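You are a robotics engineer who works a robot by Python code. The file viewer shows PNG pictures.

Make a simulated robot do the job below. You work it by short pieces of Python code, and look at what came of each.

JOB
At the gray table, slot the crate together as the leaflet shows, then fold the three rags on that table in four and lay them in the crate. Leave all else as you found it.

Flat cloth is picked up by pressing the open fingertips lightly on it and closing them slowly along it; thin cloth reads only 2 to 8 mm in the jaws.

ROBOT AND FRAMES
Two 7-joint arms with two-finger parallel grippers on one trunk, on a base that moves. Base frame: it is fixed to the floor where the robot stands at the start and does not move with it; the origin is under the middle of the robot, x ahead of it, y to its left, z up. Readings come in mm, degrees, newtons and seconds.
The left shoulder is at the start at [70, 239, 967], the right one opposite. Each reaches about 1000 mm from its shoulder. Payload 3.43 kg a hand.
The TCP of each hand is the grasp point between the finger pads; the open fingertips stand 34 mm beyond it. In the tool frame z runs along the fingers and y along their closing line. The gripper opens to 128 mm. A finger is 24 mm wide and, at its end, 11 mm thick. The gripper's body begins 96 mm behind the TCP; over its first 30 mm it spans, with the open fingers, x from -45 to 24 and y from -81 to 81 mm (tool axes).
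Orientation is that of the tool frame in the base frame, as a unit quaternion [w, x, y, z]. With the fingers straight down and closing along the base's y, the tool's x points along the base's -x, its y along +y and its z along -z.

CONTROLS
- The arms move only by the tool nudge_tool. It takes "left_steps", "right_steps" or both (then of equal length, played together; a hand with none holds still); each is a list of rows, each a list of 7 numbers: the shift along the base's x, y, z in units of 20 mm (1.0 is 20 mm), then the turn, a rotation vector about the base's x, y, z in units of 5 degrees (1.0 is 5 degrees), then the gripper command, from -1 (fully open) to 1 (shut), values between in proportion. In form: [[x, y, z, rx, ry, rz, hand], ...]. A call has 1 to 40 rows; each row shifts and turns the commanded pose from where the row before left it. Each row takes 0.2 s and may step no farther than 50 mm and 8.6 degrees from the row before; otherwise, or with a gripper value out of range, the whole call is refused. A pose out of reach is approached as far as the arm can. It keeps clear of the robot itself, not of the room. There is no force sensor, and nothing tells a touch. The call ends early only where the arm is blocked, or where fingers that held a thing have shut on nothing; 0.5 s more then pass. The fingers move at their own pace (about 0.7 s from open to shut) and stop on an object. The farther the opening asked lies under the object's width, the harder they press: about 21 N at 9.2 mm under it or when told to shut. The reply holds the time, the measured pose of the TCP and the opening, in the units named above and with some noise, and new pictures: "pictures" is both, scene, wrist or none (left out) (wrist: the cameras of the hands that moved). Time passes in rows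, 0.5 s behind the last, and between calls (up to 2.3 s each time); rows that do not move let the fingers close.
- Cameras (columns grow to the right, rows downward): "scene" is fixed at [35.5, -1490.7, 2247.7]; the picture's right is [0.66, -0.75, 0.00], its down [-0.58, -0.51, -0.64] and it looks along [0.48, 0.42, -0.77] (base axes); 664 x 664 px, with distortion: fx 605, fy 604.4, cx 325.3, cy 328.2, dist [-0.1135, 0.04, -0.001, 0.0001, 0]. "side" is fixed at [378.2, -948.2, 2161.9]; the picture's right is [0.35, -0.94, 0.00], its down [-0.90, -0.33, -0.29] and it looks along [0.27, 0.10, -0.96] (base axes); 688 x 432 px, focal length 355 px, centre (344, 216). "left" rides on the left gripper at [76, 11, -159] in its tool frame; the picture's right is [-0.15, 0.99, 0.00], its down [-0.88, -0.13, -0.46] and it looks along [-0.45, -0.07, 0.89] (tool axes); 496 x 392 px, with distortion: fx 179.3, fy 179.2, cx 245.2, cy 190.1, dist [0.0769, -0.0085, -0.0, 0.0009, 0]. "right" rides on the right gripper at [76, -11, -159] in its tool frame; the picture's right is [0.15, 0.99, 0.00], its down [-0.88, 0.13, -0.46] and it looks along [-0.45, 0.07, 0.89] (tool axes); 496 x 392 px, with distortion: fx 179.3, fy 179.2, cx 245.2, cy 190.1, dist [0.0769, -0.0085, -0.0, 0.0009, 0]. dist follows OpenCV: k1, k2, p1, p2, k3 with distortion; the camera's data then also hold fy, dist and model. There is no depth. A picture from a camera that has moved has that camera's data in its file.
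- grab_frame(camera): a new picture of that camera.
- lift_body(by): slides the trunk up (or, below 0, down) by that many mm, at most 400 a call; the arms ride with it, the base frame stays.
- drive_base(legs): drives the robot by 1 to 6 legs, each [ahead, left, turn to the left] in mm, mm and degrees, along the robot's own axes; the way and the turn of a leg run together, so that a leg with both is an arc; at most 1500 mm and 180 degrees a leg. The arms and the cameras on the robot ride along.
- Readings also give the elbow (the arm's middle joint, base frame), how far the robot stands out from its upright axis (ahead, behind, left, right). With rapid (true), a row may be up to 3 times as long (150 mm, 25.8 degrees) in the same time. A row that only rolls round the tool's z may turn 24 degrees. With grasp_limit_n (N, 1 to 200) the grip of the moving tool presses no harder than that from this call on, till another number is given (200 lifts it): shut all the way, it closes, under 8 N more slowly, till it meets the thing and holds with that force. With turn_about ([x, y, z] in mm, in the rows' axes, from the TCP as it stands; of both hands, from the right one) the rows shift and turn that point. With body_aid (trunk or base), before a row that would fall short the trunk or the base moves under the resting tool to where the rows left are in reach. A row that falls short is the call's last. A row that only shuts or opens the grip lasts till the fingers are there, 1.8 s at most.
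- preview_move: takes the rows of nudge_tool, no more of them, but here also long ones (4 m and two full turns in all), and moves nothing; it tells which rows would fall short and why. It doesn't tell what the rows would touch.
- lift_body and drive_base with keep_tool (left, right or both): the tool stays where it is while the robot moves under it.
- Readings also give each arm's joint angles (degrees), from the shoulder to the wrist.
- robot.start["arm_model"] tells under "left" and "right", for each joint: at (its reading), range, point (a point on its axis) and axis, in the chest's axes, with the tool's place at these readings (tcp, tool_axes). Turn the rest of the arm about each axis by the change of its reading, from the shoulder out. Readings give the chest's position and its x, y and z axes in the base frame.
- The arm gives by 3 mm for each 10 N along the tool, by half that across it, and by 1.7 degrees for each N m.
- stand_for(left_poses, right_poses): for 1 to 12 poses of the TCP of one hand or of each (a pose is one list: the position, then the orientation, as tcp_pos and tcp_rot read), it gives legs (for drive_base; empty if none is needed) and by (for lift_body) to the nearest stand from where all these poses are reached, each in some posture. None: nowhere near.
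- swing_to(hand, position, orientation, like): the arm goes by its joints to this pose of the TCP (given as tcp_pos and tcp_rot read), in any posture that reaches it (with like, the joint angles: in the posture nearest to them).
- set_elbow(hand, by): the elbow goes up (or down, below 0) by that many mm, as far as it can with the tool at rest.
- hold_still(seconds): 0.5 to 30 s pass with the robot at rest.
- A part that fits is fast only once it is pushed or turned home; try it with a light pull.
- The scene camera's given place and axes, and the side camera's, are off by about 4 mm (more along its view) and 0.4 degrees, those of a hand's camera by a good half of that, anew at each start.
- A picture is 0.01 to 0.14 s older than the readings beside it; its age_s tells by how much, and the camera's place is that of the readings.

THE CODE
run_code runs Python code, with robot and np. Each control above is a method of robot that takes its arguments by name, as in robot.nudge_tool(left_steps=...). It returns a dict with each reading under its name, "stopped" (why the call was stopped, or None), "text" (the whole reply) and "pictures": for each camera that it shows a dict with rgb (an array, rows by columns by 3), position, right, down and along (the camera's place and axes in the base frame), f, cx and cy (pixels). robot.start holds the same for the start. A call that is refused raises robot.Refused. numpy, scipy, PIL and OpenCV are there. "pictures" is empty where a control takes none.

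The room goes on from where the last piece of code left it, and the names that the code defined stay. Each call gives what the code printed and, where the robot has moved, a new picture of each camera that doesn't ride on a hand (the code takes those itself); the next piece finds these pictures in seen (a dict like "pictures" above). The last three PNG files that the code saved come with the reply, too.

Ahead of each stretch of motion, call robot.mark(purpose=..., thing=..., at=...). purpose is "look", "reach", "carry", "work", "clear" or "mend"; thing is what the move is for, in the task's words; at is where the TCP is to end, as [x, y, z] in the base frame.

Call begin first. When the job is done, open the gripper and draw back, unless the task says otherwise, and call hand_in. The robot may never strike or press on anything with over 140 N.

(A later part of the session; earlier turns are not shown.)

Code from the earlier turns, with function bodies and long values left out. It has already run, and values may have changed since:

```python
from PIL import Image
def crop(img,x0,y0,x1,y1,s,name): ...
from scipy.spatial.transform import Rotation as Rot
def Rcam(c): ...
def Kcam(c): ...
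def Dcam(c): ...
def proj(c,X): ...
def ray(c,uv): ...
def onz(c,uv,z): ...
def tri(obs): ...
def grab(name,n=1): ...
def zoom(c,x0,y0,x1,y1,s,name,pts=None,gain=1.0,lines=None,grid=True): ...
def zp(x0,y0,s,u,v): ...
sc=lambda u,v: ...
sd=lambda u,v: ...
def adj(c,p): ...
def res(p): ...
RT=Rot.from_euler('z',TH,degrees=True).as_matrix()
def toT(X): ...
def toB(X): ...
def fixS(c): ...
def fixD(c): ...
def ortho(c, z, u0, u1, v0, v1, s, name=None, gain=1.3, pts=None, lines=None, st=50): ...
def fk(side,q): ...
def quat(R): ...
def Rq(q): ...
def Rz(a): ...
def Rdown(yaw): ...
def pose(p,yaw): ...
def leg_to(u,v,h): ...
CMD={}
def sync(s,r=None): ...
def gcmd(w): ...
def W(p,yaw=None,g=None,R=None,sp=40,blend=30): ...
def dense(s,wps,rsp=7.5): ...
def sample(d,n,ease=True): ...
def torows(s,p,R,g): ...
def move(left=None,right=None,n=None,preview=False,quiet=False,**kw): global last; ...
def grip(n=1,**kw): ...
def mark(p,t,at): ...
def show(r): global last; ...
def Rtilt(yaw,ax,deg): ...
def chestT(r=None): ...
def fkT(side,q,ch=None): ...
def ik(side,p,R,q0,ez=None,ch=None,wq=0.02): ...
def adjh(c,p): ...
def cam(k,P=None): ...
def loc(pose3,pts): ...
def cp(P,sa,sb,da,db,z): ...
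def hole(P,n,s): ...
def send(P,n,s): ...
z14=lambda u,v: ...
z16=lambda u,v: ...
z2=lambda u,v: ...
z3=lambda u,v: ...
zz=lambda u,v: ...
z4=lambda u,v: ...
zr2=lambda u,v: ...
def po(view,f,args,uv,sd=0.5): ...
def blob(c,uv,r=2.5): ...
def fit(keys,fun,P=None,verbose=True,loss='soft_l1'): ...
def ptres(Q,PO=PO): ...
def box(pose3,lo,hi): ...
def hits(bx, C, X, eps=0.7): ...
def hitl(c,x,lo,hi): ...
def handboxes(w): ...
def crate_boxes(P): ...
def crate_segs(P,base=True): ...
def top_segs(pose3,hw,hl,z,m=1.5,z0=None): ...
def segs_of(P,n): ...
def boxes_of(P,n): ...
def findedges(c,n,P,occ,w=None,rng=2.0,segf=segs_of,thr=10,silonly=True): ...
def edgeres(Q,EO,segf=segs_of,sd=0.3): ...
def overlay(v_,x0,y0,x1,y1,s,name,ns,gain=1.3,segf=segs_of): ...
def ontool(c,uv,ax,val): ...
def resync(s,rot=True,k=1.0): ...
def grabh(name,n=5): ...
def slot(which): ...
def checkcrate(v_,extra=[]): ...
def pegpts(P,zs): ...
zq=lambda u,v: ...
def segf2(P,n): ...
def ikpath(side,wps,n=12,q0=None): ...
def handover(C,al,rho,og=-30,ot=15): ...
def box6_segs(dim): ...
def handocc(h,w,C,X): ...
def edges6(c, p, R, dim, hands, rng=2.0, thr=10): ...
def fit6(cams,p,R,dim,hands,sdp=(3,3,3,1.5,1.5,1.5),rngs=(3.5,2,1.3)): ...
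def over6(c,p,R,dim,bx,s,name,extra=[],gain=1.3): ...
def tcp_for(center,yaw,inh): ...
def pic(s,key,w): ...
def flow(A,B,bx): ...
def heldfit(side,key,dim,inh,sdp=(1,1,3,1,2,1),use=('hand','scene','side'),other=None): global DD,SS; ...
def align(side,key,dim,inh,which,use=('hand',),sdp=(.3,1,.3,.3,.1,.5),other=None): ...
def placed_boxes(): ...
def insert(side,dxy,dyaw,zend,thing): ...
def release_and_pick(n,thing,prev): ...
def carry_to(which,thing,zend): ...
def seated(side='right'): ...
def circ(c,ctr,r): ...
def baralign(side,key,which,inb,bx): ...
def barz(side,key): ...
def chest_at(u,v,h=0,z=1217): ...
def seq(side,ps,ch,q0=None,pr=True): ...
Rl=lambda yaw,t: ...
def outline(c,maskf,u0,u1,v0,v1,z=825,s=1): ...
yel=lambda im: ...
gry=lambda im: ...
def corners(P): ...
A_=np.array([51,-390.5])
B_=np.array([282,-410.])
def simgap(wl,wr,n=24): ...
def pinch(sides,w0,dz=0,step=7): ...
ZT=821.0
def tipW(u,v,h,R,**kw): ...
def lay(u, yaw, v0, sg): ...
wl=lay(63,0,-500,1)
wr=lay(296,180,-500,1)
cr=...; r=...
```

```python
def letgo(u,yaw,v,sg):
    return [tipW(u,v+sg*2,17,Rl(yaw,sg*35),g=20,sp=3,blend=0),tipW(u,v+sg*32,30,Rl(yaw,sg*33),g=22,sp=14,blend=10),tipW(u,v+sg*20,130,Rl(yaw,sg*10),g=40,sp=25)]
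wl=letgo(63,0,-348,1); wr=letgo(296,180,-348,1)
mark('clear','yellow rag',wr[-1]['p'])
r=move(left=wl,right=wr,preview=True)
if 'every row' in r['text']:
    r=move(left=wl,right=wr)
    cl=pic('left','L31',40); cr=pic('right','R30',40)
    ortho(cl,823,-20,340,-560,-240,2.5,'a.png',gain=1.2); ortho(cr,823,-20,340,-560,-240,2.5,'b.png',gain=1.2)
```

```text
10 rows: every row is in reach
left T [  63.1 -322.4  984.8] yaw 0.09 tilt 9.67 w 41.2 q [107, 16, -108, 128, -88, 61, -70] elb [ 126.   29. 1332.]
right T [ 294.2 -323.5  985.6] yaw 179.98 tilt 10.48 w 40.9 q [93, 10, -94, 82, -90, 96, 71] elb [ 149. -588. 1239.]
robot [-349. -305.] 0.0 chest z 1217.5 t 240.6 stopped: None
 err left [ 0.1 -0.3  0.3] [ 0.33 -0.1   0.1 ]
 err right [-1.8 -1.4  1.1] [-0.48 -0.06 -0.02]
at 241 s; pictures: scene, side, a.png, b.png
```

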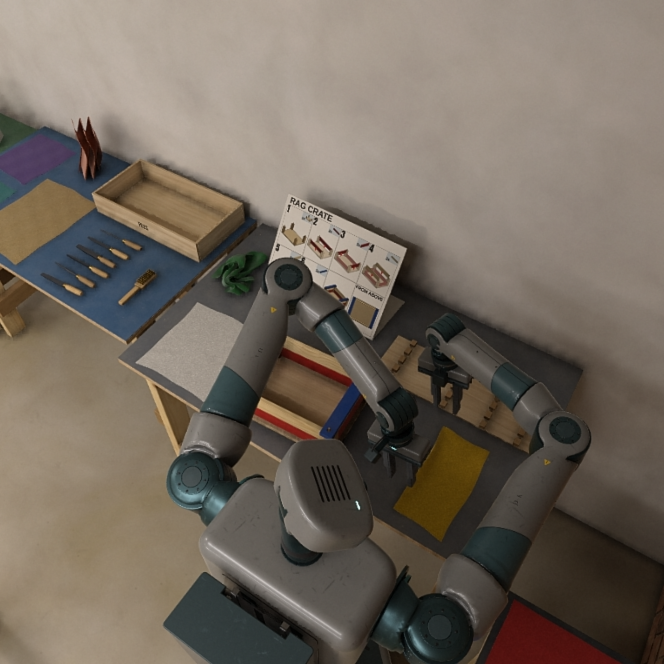

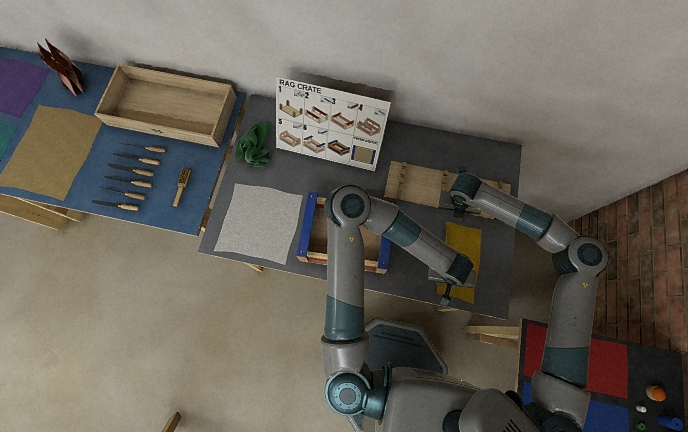

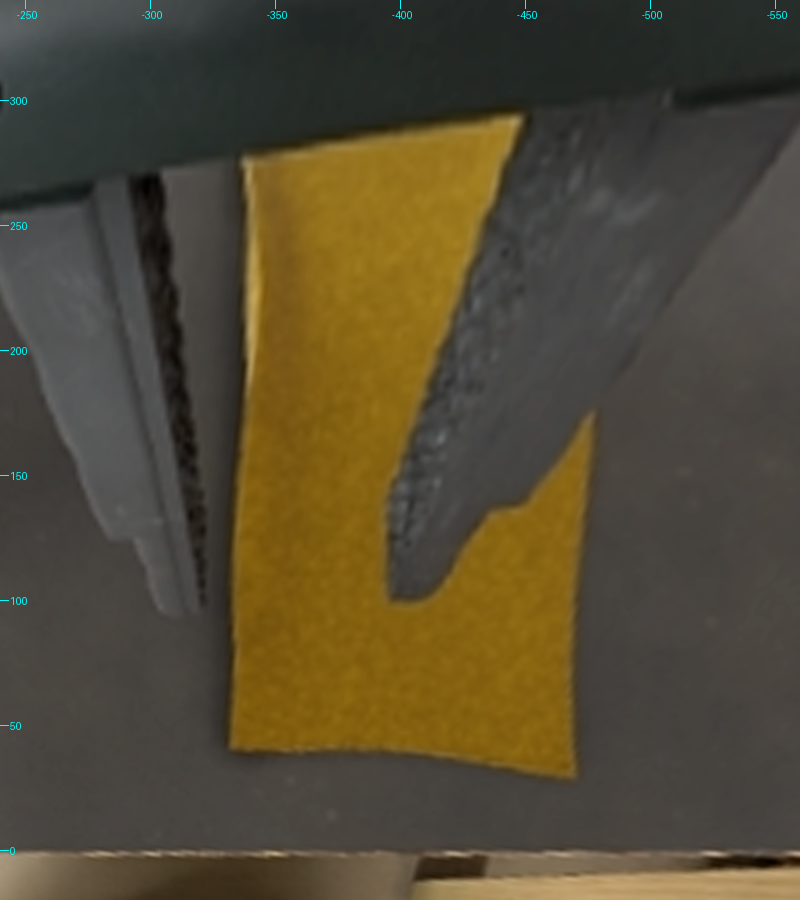

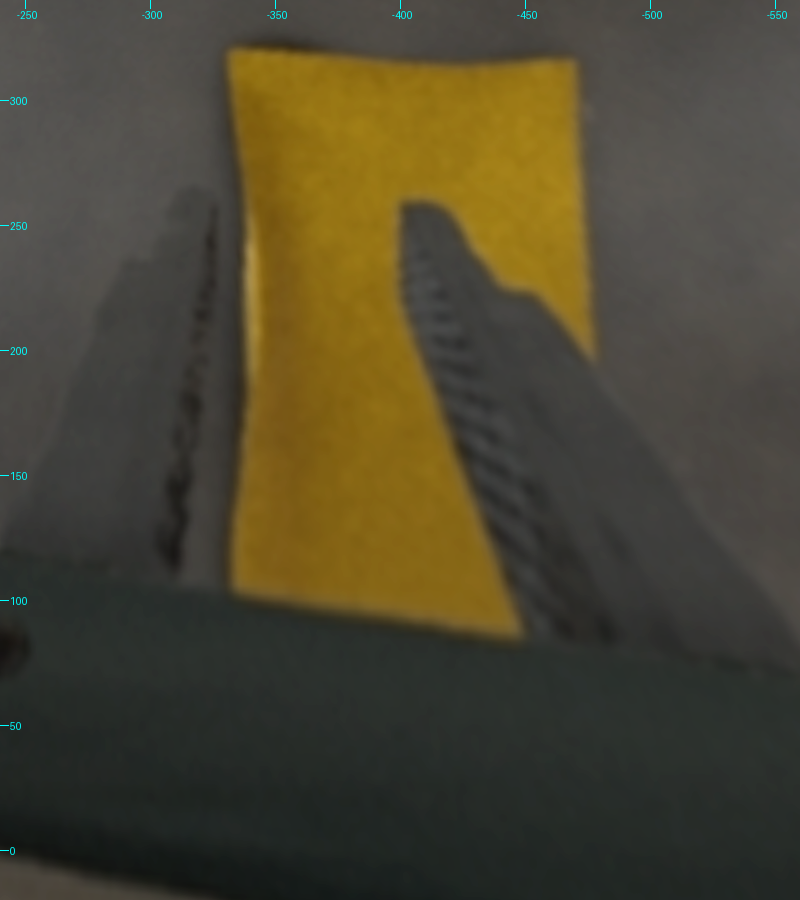

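```python
c=cam('L15'); hh={'tcp':toB([170,178.9,921.9]),'Rt':Rdown(3.62),'position':c['position']}
def ontool2(c,hh,uv,ax,val):
    C=(c['position']-hh['tcp'])@hh['Rt']; D=ray(c,uv)@hh['Rt']; return C+D*((val-C[ax])/D[:,ax])[:,None]
f=lambda u,v: zp(160,0,4,u,v)
print(ontool2(c,hh,[f(195,160),f(222,305),f(270,300),f(258,190)],1,17).round()); print(ontool2(c,hh,[f(218,110),f(412,90),f(190,10),f(422,10)],1,0).round())
def Rsk(yaw,psi,th,side):
    # hand at the end of a line of direction psi (0: along u, left hand near); top leans away from the partner by th
    d=np.array([np.cos(np.radians(psi)),np.sin(np.radians(psi)),0])*(1 if side=='left' else -1)   # toward the partner
    x=RT.T@Rdown(yaw)[:,0]; y=RT.T@Rdown(yaw)[:,1]
    return Rdown(yaw)@Rot.from_euler('y',-th,degrees=True).as_matrix()
def tipP(u,v,h,R): return np.array([u,v,ZT+h])-34*(RT.T@R[:,2])
print(RT.T@Rsk(0,0,12,'left')[:,2])
ch=chestT()
for sk in (0,8,15,20):
    R=Rsk(-90+sk,-90,12,'left'); seq('left',[('mid',tipP(120,-350,80,Rdown(-40)),Rdown(-40)),(sk,tipP(178.5,-361,2.5,R),R),(sk,tipP(178.5,-361,140,R),R)],ch)
for sk in (0,8):
    R=Rsk(90+sk,-90,12,'right'); seq('right',[('mid',tipP(240,-420,80,Rdown(135)),Rdown(135)),(sk,tipP(178.5,-455,2.5,R),R),(sk,tipP(178.5,-455,140,R),R)],ch)
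```

```text
[[ -42.   17. -151.]
 [ -46.   17. -105.]
 [ -28.   17. -103.]
 [ -24.   17. -139.]]
[[ -32.    0. -153.]
 [  31.    0. -146.]
 [ -34.    0. -176.]
 [  34.    0. -164.]]
[ 0.20791169 -0.         -0.9781476 ]
   left mid [102, 7, -111, 111, -85, 68, -119] err 0.0 [ 147.  -36. 1294.]
   left 0 [104, 6, -129, 106, -90, 39, -172] err 6.5 [ 146.  -42. 1298.]
   left 0 [97, 16, -97, 111, -90, 72, -172] err 13.3 [ 143.   27. 1261.]
   left mid [102, 7, -111, 111, -85, 68, -119] err 0.0 [ 147.  -36. 1294.]
   left 8 [94, 12, -115, 104, -96, 54, -169] err 0.0 [ 150.    1. 1229.]
   left 8 [105, 15, -107, 108, -82, 62, -172] err 0.0 [ 136.   19. 1314.]
   left mid [102, 7, -111, 111, -85, 68, -119] err 0.0 [ 147.  -36. 1294.]
   left 15 [94, 12, -116, 106, -98, 53, -159] err 0.0 [ 150.   -2. 1233.]
   left 15 [105, 15, -107, 109, -84, 61, -163] err 0.0 [ 135.   17. 1318.]
   left mid [102, 7, -111, 111, -85, 68, -119] err 0.0 [ 147.  -36. 1294.]
   left 20 [94, 12, -116, 106, -99, 54, -152] err 0.0 [ 150.   -4. 1235.]
   left 20 [106, 14, -108, 110, -85, 62, -157] err 0.0 [ 135.   15. 1320.]
   right mid [86, 31, -92, 103, -94, 87, 118] err 0.0 [ 108. -731. 1191.]
   right 0 [73, 44, -89, 115, -101, 74, 160] err 0.0 [  39. -817. 1124.]
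   right 0 [85, 45, -83, 118, -87, 84, 163] err 0.0 [  48. -822. 1196.]
   right mid [86, 31, -92, 103, -94, 87, 118] err 0.0 [ 108. -731. 1191.]
   right 8 [74, 44, -90, 113, -99, 74, 151] err 0.0 [  42. -814. 1128.]
   right 8 [86, 45, -84, 117, -85, 84, 154] err 0.0 [  50. -819. 1200.]
at 241 s; pictures: none, as the robot has not moved
```

```python
def pair(cu,cv,psi,half,h,th=8,phi=0,skl=0,skr=0,hl=0.9,near='left',**kw):
    # both hands on a line of direction psi through (cu,cv); 'near' sits at the line's negative end; phi>0 leans the tops toward the line's left
    d=np.array([np.cos(np.radians(psi)),np.sin(np.radians(psi)),0]); out={}
    for s,sk in(('left',skl),('right',skr)):
        neg=(s==near); yaw=psi+sk+(0 if neg else 180)
        R=Rot.from_rotvec(RT@d*np.radians(-phi)).as_matrix()@Rdown(yaw)@Rot.from_euler('y',-th,degrees=True).as_matrix()
        q=np.array([cu,cv,0])+d*half*(-1 if neg else 1)
        out[s]=tipW(q[0],q[1],h+(hl if s=='left' else 0),R,**kw)
    return out
def pmove(ps,**kw): return move(left=[p['left'] for p in ps],right=[p['right'] for p in ps],**kw)
resync('left',rot=False); resync('right',rot=False)
ps=[pair(178.5,-365,-35,90,100,th=4,skl=4,skr=2,g=56,sp=25),pair(178.5,-400,-75,56,55,th=8,skl=10,skr=5,sp=25),pair(178.5,-408,-90,47,16,th=8,skl=12,skr=6,sp=16)]
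mark('reach','yellow rag',ps[-1]['right']['p'])
r=pmove(ps,preview=True)
```

```text
resync left [ 0.02 -0.34  0.5 ] [ 0.25 -0.04  0.12]
resync right [-0.73 -2.    0.92] [-0.48 -0.02 -0.01]
14 rows: every row is in reach
at 241 s; pictures: scene, side
```

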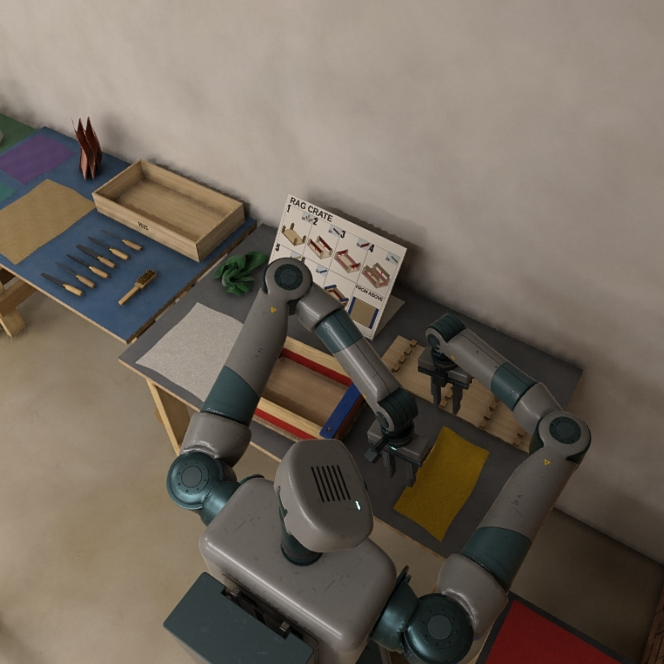

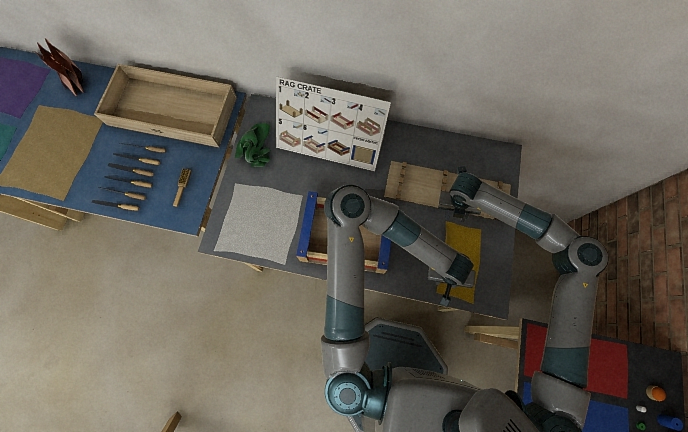

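```python
def short(r): 
    k=[x for x in r if 'out of reach' in x or 'short' in x]
    if k: print('SHORT',[(x,r[x]) for x in k])
    return bool(k) or bool(r['stopped'])
r=pmove(ps); short(r)
cl=pic('left','L32',56); cr=pic('right','R31',56)
ortho(cl,823,20,340,-560,-240,2.5,'a.png',gain=1.2); ortho(cr,823,20,340,-560,-240,2.5,'b.png',gain=1.2)
```

```text
left T [ 178.2 -355.5  871.9] yaw -77.70 tilt 7.96 w 54.9 q [96, 10, -115, 104, -93, 58, -164] elb [ 147.  -14. 1247.]
right T [ 177.9 -458.8  870.4] yaw 95.96 tilt 8.03 w 55.2 q [78, 42, -93, 115, -99, 77, 158] elb [  56. -803. 1148.]
robot [-349. -305.] 0.0 chest z 1216.9 t 244.8 stopped: None
 err left [0.7 0.9 0.3] [0.   0.21 0.27]
 err right [-1.1  0.9 -0.3] [ 0.01  0.15 -0.02]
at 245 s; pictures: scene, side, a.png, b.png
```

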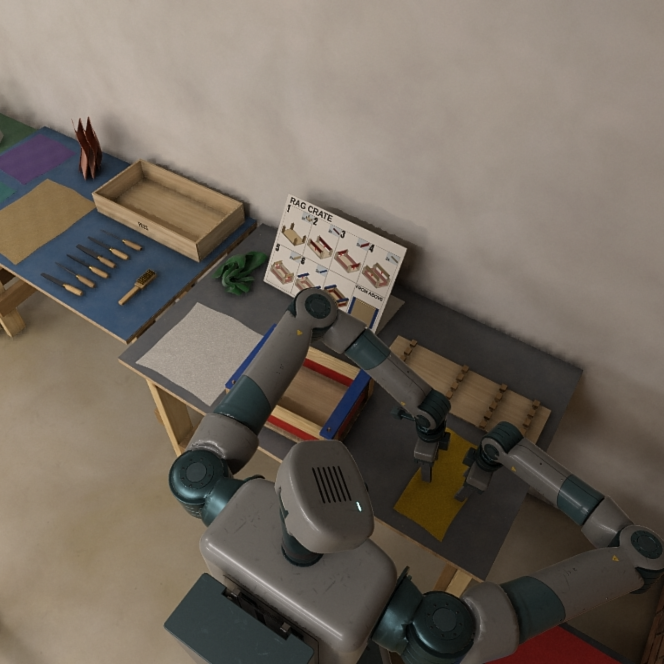

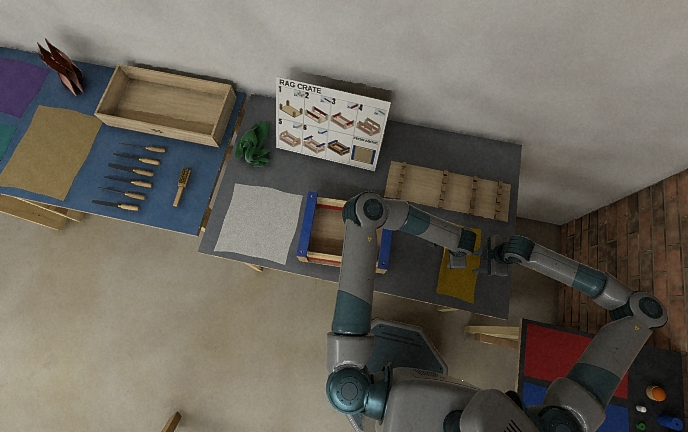

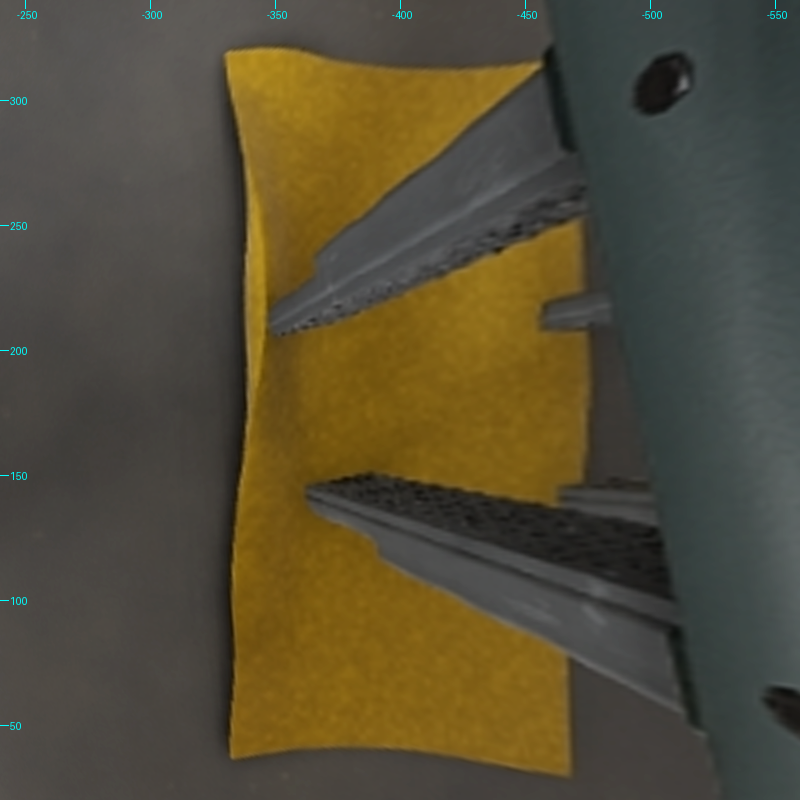

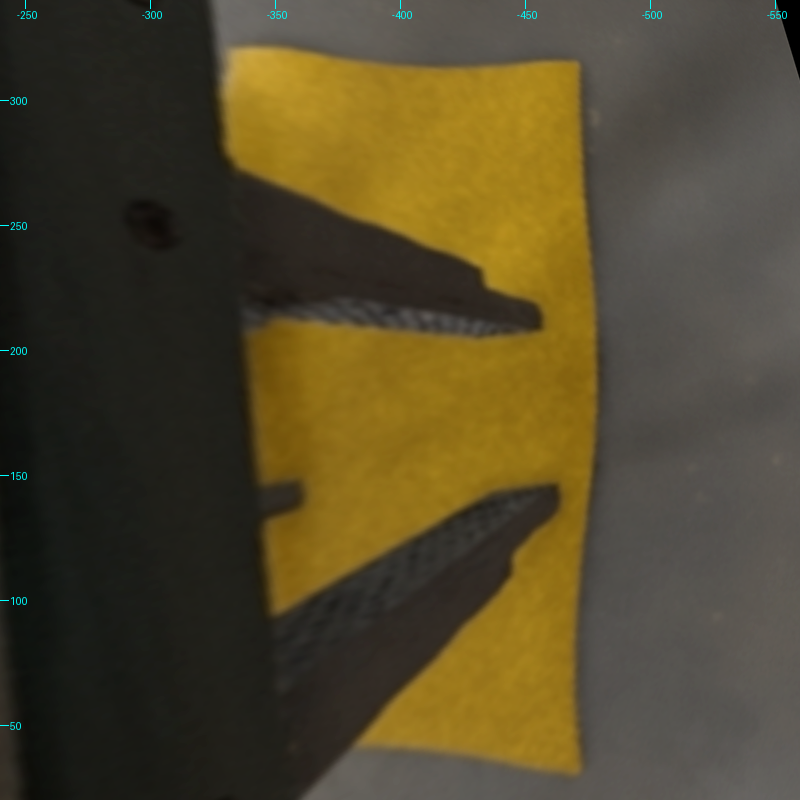

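```python
r=pmove([pair(178.5,-411,-90,45.5,0,th=8,skl=12,skr=6,sp=7)]); short(r)
r=pinch(['left','right'],56)
cl=pic('left','L33',5); cr=pic('right','R32',5)
zoom(cl,100,60,400,250,3,'a.png',gain=1.4); zoom(cr,100,60,400,250,3,'b.png',gain=1.4)
```

```text
left T [ 178.2 -360.1  857. ] yaw -77.71 tilt 7.98 w 54.9 q [94, 10, -115, 103, -94, 57, -164] elb [ 150.  -21. 1236.]
right T [ 178.1 -459.8  856.4] yaw 95.97 tilt 8.01 w 55.2 q [77, 42, -93, 114, -101, 76, 157] elb [  54. -803. 1139.]
robot [-349. -305.] 0.0 chest z 1217.1 t 246.0 stopped: None
 err left [0.6 0.8 1.4] [0.01 0.04 0.28]
 err right [-0.9  1.4  1.7] [ 0.01 -0.01 -0.03]
left T [ 177.9 -360.1  857. ] yaw -78.03 tilt 7.99 w 9.0 q [94, 10, -115, 103, -94, 57, -164] elb [ 149.  -22. 1236.]
right T [ 178.6 -459.5  856.4] yaw 95.80 tilt 8.10 w 9.9 q [77, 42, -93, 114, -101, 76, 157] elb [  54. -803. 1139.]
robot [-349. -305.] 0.0 chest z 1217.0 t 267.6 stopped: None
 err left [0.3 0.7 1.4]
 err right [-0.4  1.7  1.7]
at 268 s; pictures: scene, side, a.png, b.png
```

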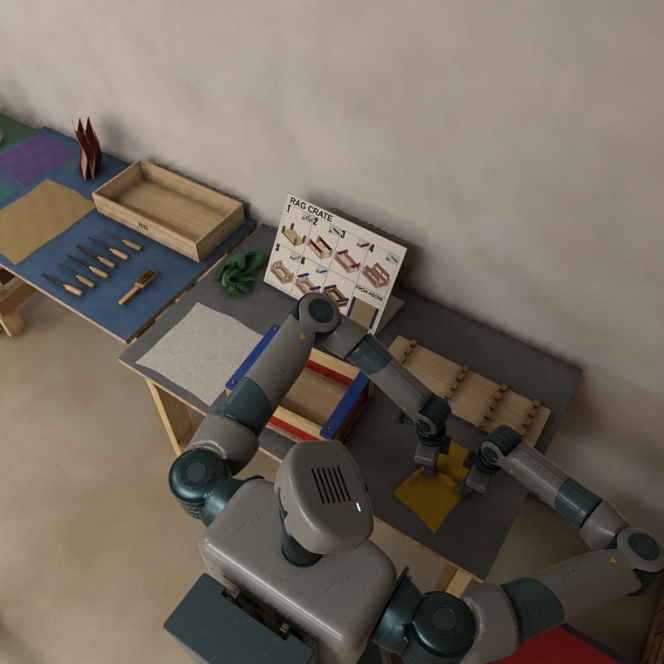

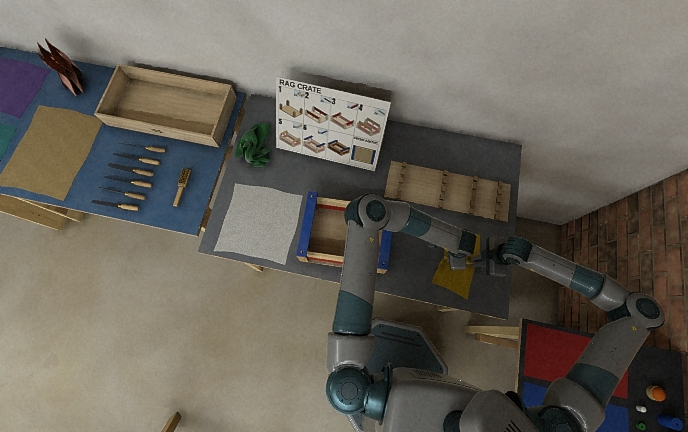

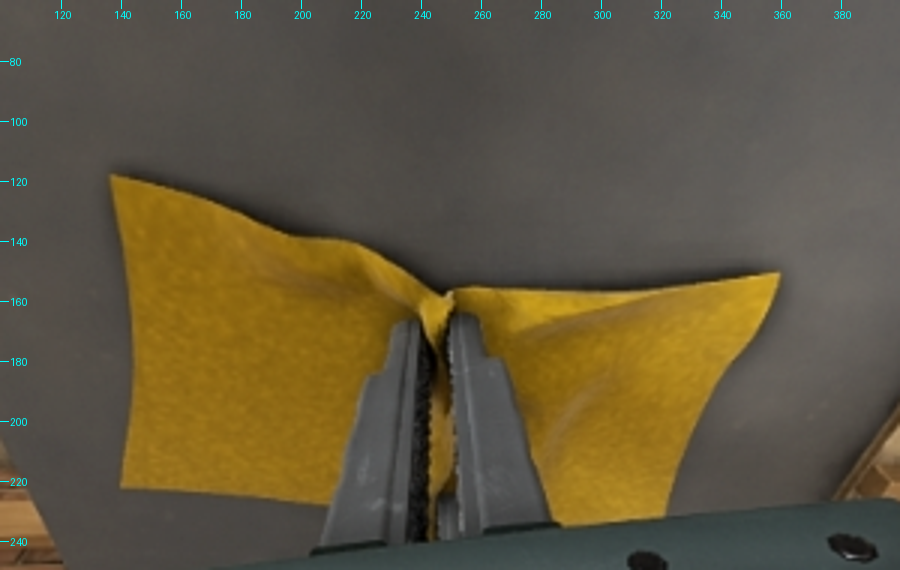

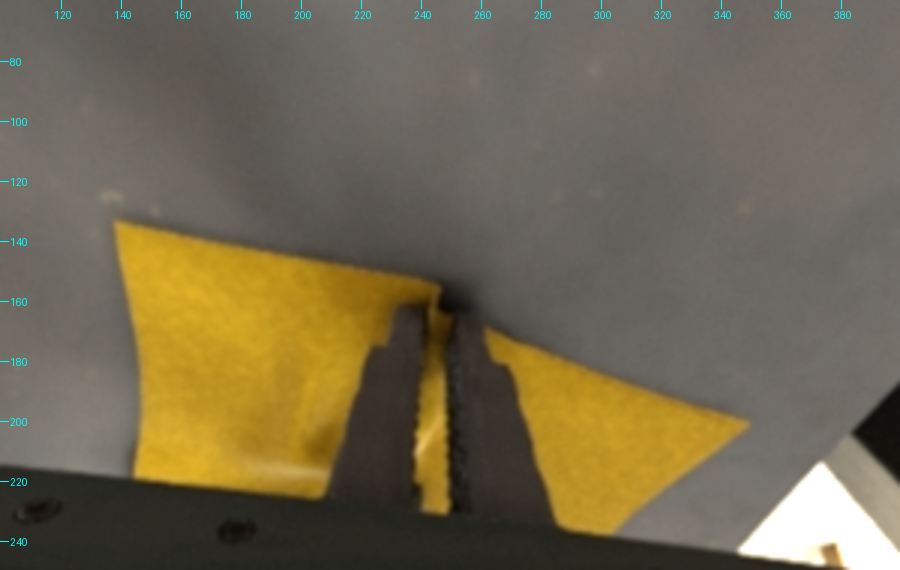

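```python
print(r['text'])
a=np.array(ortho(cl,823,20,340,-540,-280,2.5,'a.png',gain=1.3)); b=np.array(ortho(cr,823,20,340,-540,-280,2.5,'b.png',gain=1.3))
Image.fromarray(np.hstack([a,b])).save('a.png')
SS=grab('scene',4); zoom(SS,380,425,510,545,8,'b.png',gain=1.8)
zoom(cr,200,130,300,240,9,'c.png',gain=1.6)
```

```text
clock: 267.6
left_tcp_pos: [737.4, -1242.1, 857.0]
left_tcp_rot: [0.057, 0.571, 0.818, -0.04]
left_gripper_width: 9.0
left_joint angles: [94.3, 9.6, -115.4, 103.0, -94.0, 57.3, -164.0]
left_elbow: [661.0, -911.0, 1236.0]
right_tcp_pos: [752.3, -1340.3, 856.4]
right_tcp_rot: [-0.043, 0.786, -0.614, -0.056]
right_gripper_width: 9.9
right_joint angles: [77.0, 41.8, -93.1, 114.4, -100.9, 75.9, 157.3]
right_elbow: [678.0, -1698.0, 1139.0]
left joints allow a turn about the tool's z of: [0.0, -340.0]
right joints allow a turn about the tool's z of: [10.0, -330.0]
trunk travel left (down, up): [-697.0, 243.0]
robot x, y, heading: [208.4, -1262.5, 8.2]
stands out: [600.0, 300.0, 350.0, 570.0]
chest position: [213.2, -1260.3, 1217.0]
chest axes: [[0.9899, 0.142, -0.0036], [-0.142, 0.9899, 0.0008], [0.0037, -0.0003, 1.0]]
at 268 s; pictures: a.png, b.png, c.png
```

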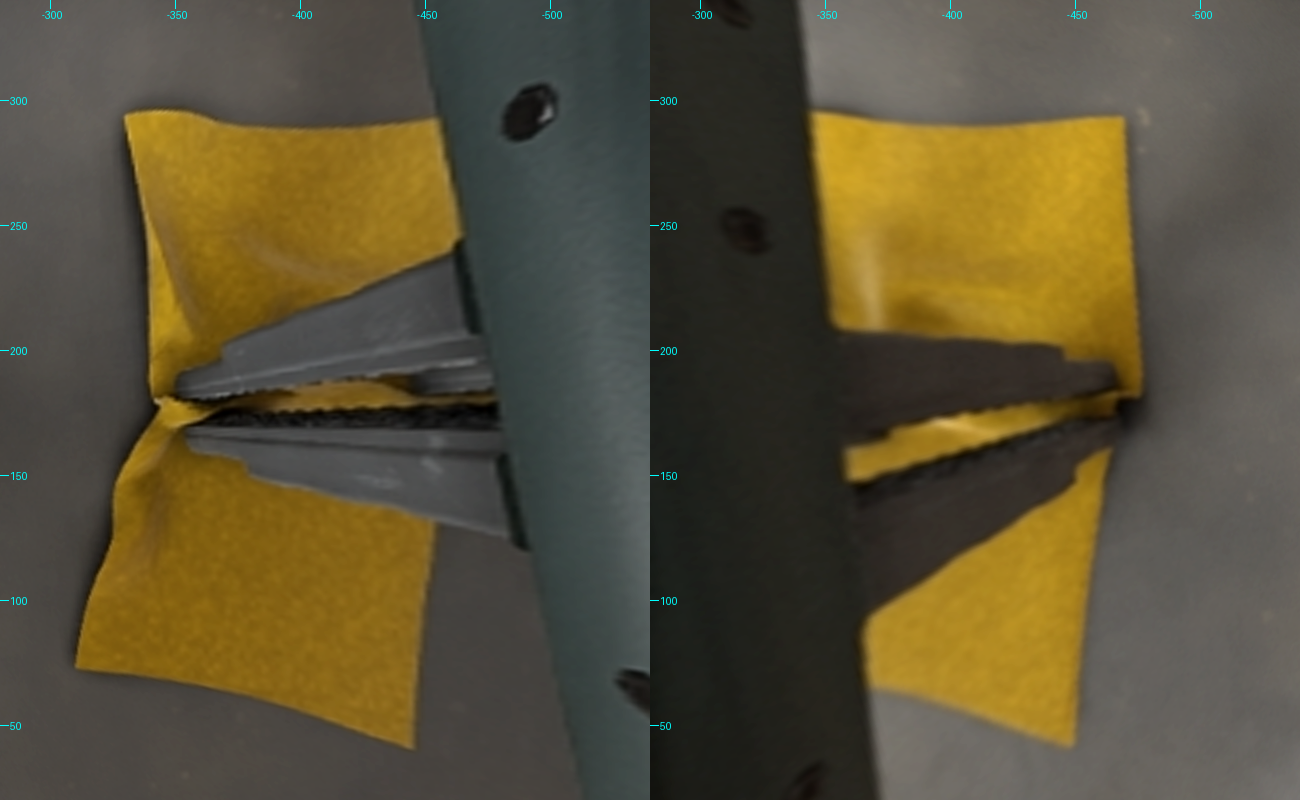

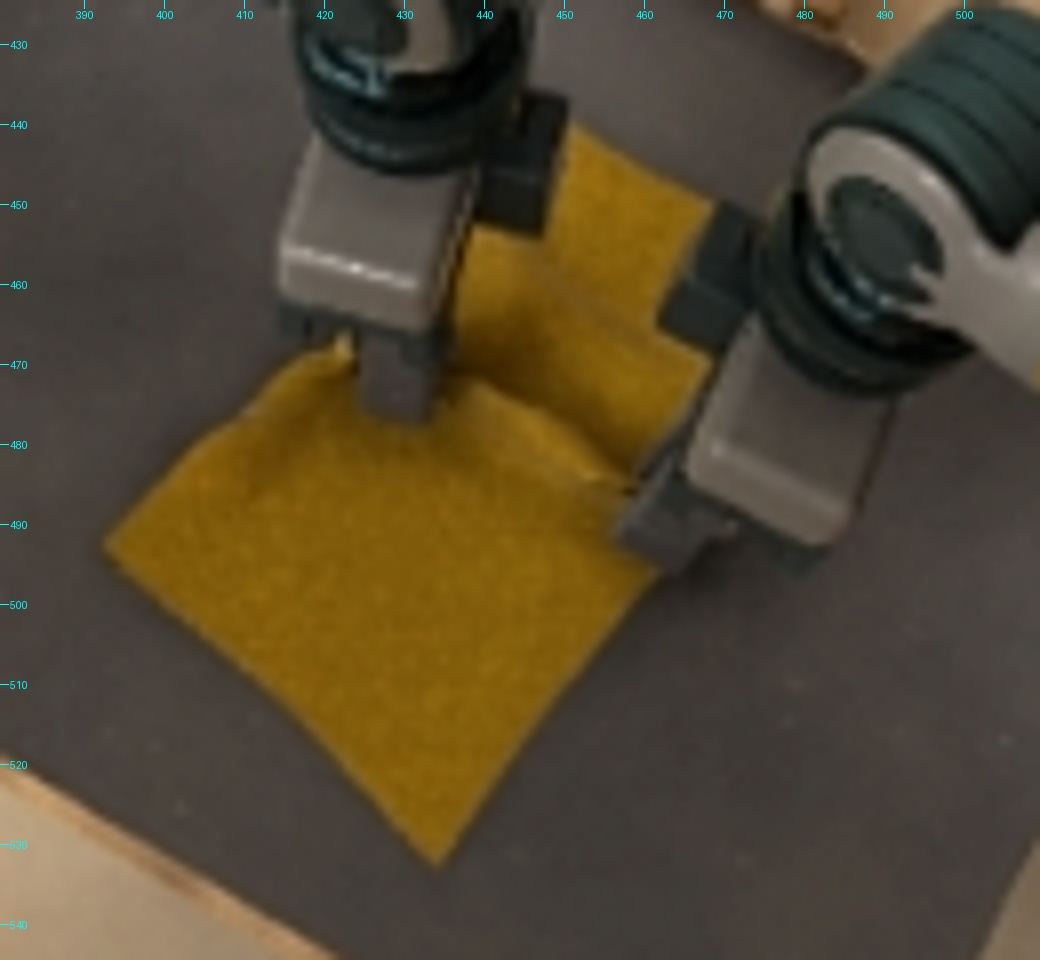

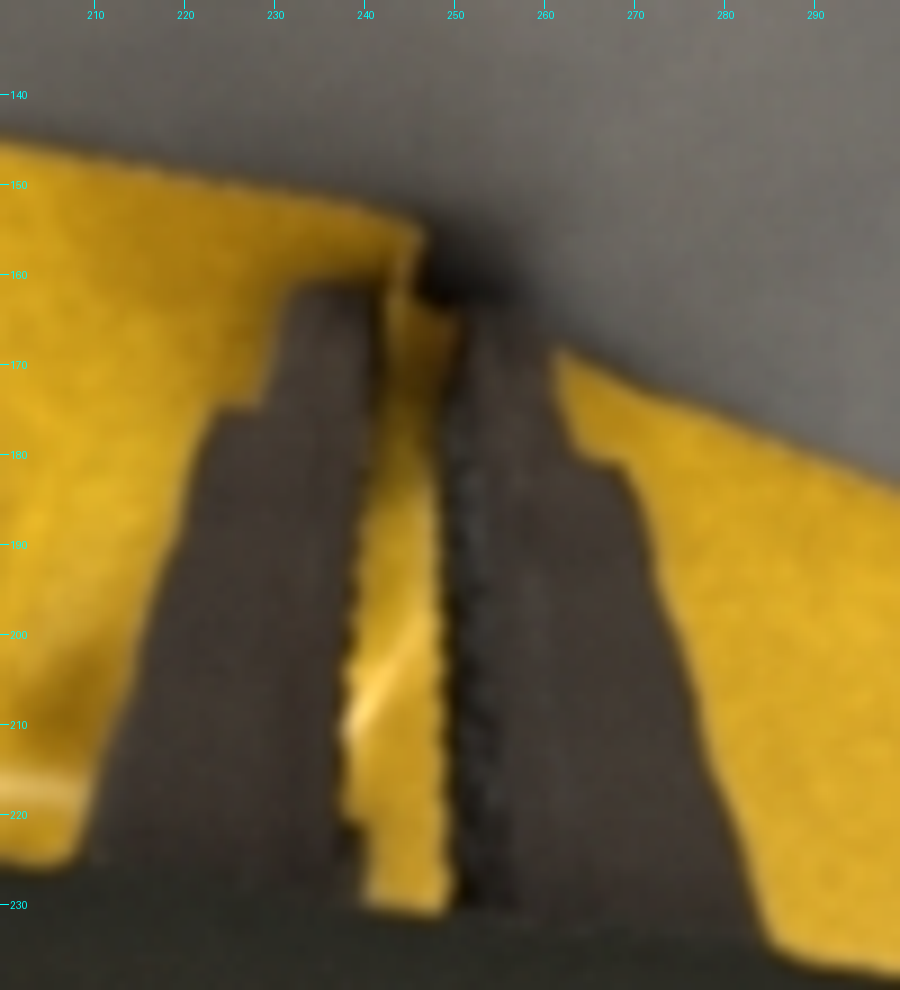

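```python
mark('mend','yellow rag, skewed pinch',CMD['right']['p'])
ws=[18,26,34,42,50,57,57]
rows=[[0,0,0.015*(-1)**i if i<6 else 0,0,0,0,gcmd(w)] for i,w in enumerate(ws)]
r=robot.nudge_tool(left_steps=rows,right_steps=rows); CMD['left']['g']=57.; CMD['right']['g']=57.; show(r)
r=pmove([pair(178.5,-409,-90,42,22,th=10,skl=10,skr=0,sp=10)]); short(r)
cl=pic('left','L34',57); cr=pic('right','R33',57)
a=np.array(ortho(cl,823,10,340,-540,-280,2.5,'a.png',gain=1.3)); b=np.array(ortho(cr,823,10,340,-540,-280,2.5,'b.png',gain=1.3))
Image.fromarray(np.hstack([a,b])).save('a.png')
SS=grab('scene',4); zoom(SS,380,425,510,545,8,'b.png',gain=1.8)
```

```text
left T [ 177.8 -360.4  856.9] yaw -78.03 tilt 7.83 w 56.4 q [94, 10, -115, 103, -94, 57, -164] elb [ 149.  -22. 1236.]
right T [ 178.3 -459.4  856.3] yaw 95.82 tilt 7.83 w 57.4 q [77, 42, -93, 115, -101, 76, 158] elb [  54. -802. 1138.]
robot [-349. -305.] 0.0 chest z 1217.0 t 275.2 stopped: None
left T [ 177.9 -360.7  877.5] yaw -80.16 tilt 10.13 w 56.4 q [96, 11, -114, 105, -93, 57, -166] elb [ 147.   -9. 1246.]
right T [ 177.2 -455.3  876.6] yaw 90.02 tilt 10.17 w 57.4 q [78, 43, -91, 116, -100, 76, 164] elb [  50. -809. 1144.]
robot [-349. -305.] 0.0 chest z 1216.9 t 276.5 stopped: None
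 err left [0.4 0.5 0.1] [-0.1  -0.14 -0.13]
 err right [-1.3  1.6  0.1] [0.17 0.   0.02]
at 276 s; pictures: scene, side, a.png, b.png
```

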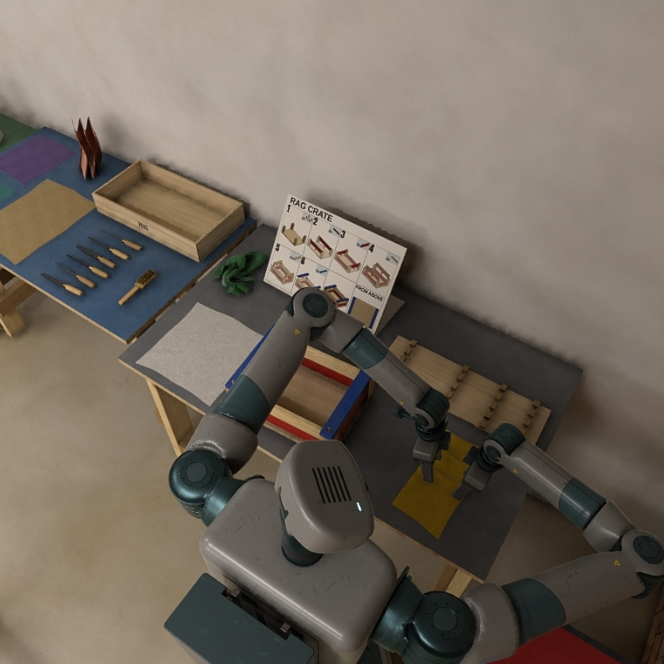

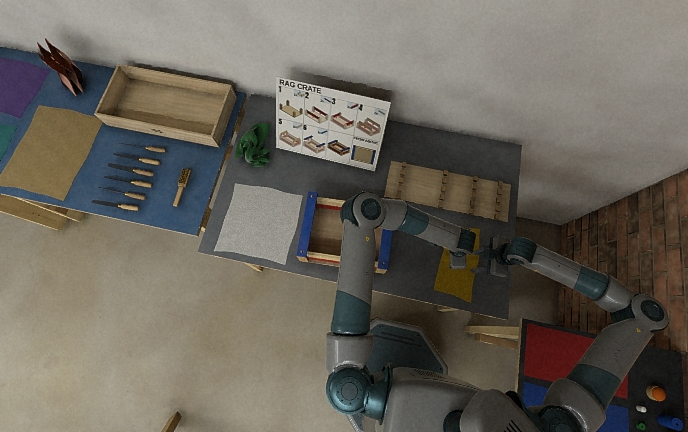

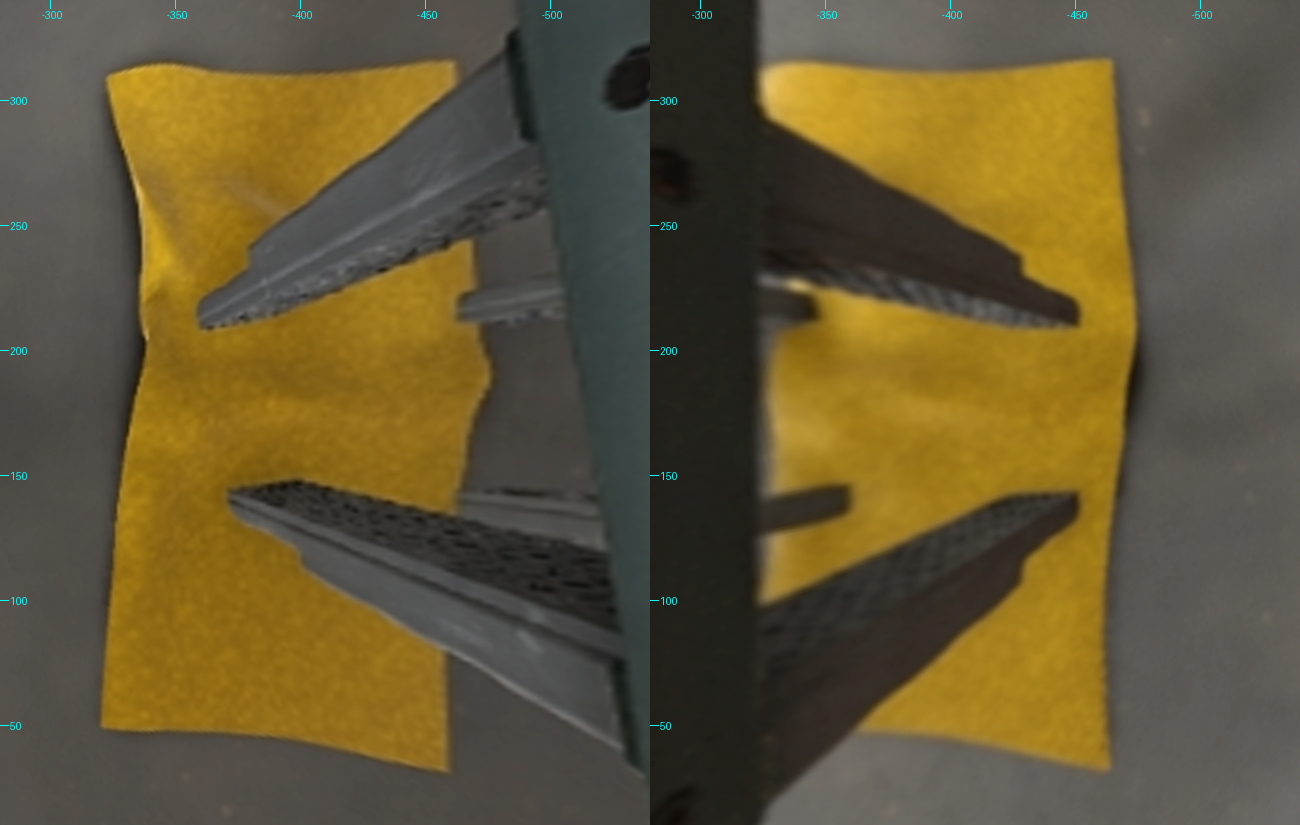

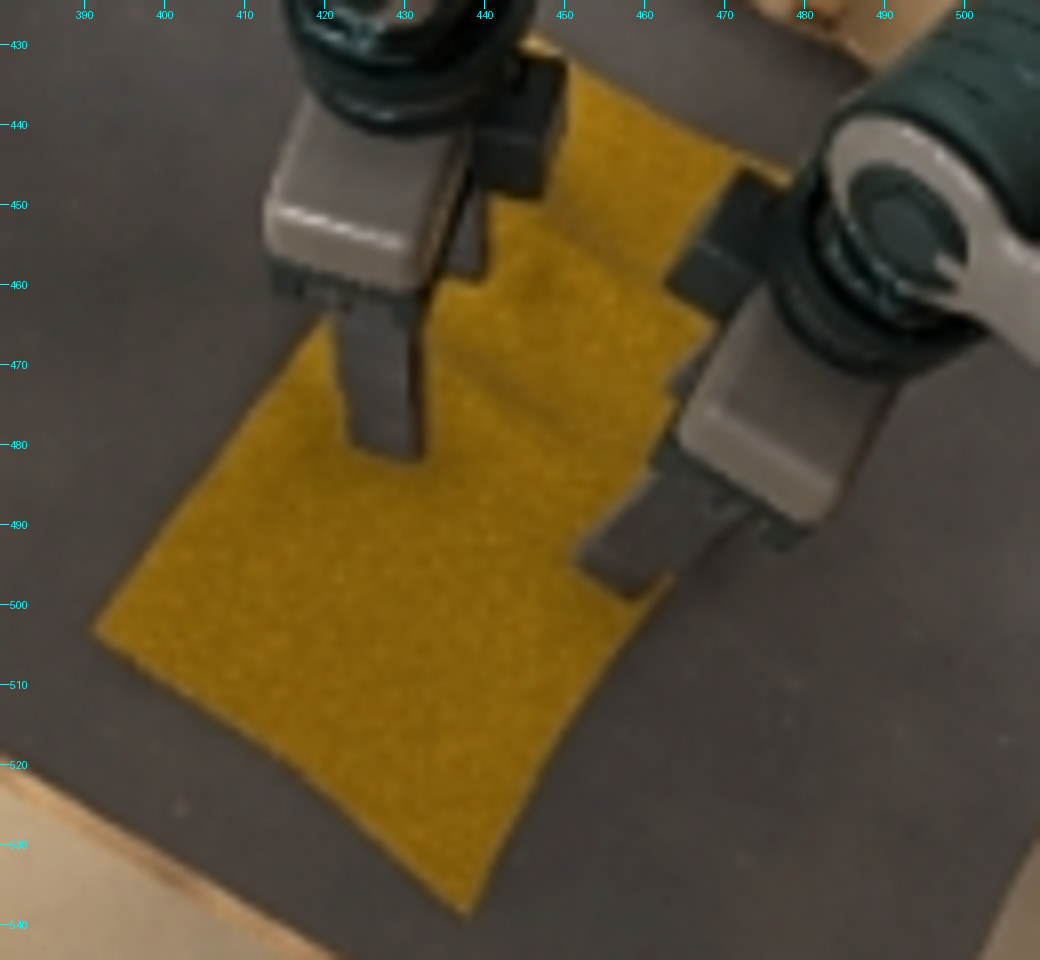

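```python
CMD['right']['p']=CMD['right']['p']+np.array([-1.0,1.4,0])
kw=dict(th=12,skl=12,skr=2.5)
r=pmove([pair(178.5,-401,-92.5,37,14,g=52,sp=7,blend=3,**kw),pair(178.5,-401,-92.5,37,1.0,sp=7,**kw)]); short(r)
def pinch(sides,w0,dz=0,step=8):
    ws=list(np.linspace(w0,14,max(2,int(round((w0-14)/step))+1))[1:])+[0]
    n=len(ws); rows=[[0,0,0,0,0,0.06*(-1)**i*(0 if (i==n-1 and n%2) else 1),gcmd(w)] for i,w in enumerate(ws)]
    for i,rw in enumerate(rows): rw[2]=0.02*(-1)**i*(0 if (i==n-1 and n%2) else 1)*-1
    rows+=[[0,0,0,0,0,0,1.0]]
    r=robot.nudge_tool(**{s+'_steps':rows for s in sides})
    for s in sides: CMD[s]['g']=0.
    show(r)
    for s in sides: print(' err',s,(toT(r[s+'_tcp_pos'])-CMD[s]['p']).round(1))
    return r
if not short(r):
    r=pinch(['left','right'],52)
    cl=pic('left','L35',9); cr=pic('right','R34',9)
    a=np.array(ortho(cl,823,10,340,-540,-280,2.5,'a.png',gain=1.3)); b=np.array(ortho(cr,823,10,340,-540,-280,2.5,'b.png',gain=1.3))
    Image.fromarray(np.hstack([a,b])).save('a.png')
    SS=grab('scene',4); zoom(SS,380,425,510,545,8,'b.png',gain=1.8)
```

```text
left T [ 179.9 -356.3  857.4] yaw -80.70 tilt 12.08 w 52.4 q [94, 12, -115, 105, -96, 54, -167] elb [ 147.    0. 1232.]
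right T [ 177.2 -444.7  856.9] yaw 90.09 tilt 11.91 w 51.1 q [76, 42, -92, 115, -101, 73, 163] elb [  51. -804. 1133.]
robot [-349. -305.] 0.0 chest z 1217.1 t 278.1 stopped: None
 err left [1.  0.8 1.2] [-0.07 -0.04 -0.19]
 err right [0.3 0.3 1.6] [-0.09  0.27  0.15]
left T [ 179.  -356.8  857.6] yaw -80.55 tilt 12.10 w 5.0 q [94, 12, -115, 105, -96, 54, -166] elb [ 147.    0. 1232.]
right T [ 177.  -444.6  857. ] yaw 90.17 tilt 12.23 w 2.8 q [76, 42, -92, 115, -101, 72, 163] elb [  51. -805. 1133.]
robot [-349. -305.] 0.0 chest z 1217.0 t 279.6 stopped: None
 err left [0.1 0.3 1.4]
 err right [0.1 0.4 1.7]
at 280 s; pictures: scene, side, a.png, b.png
```

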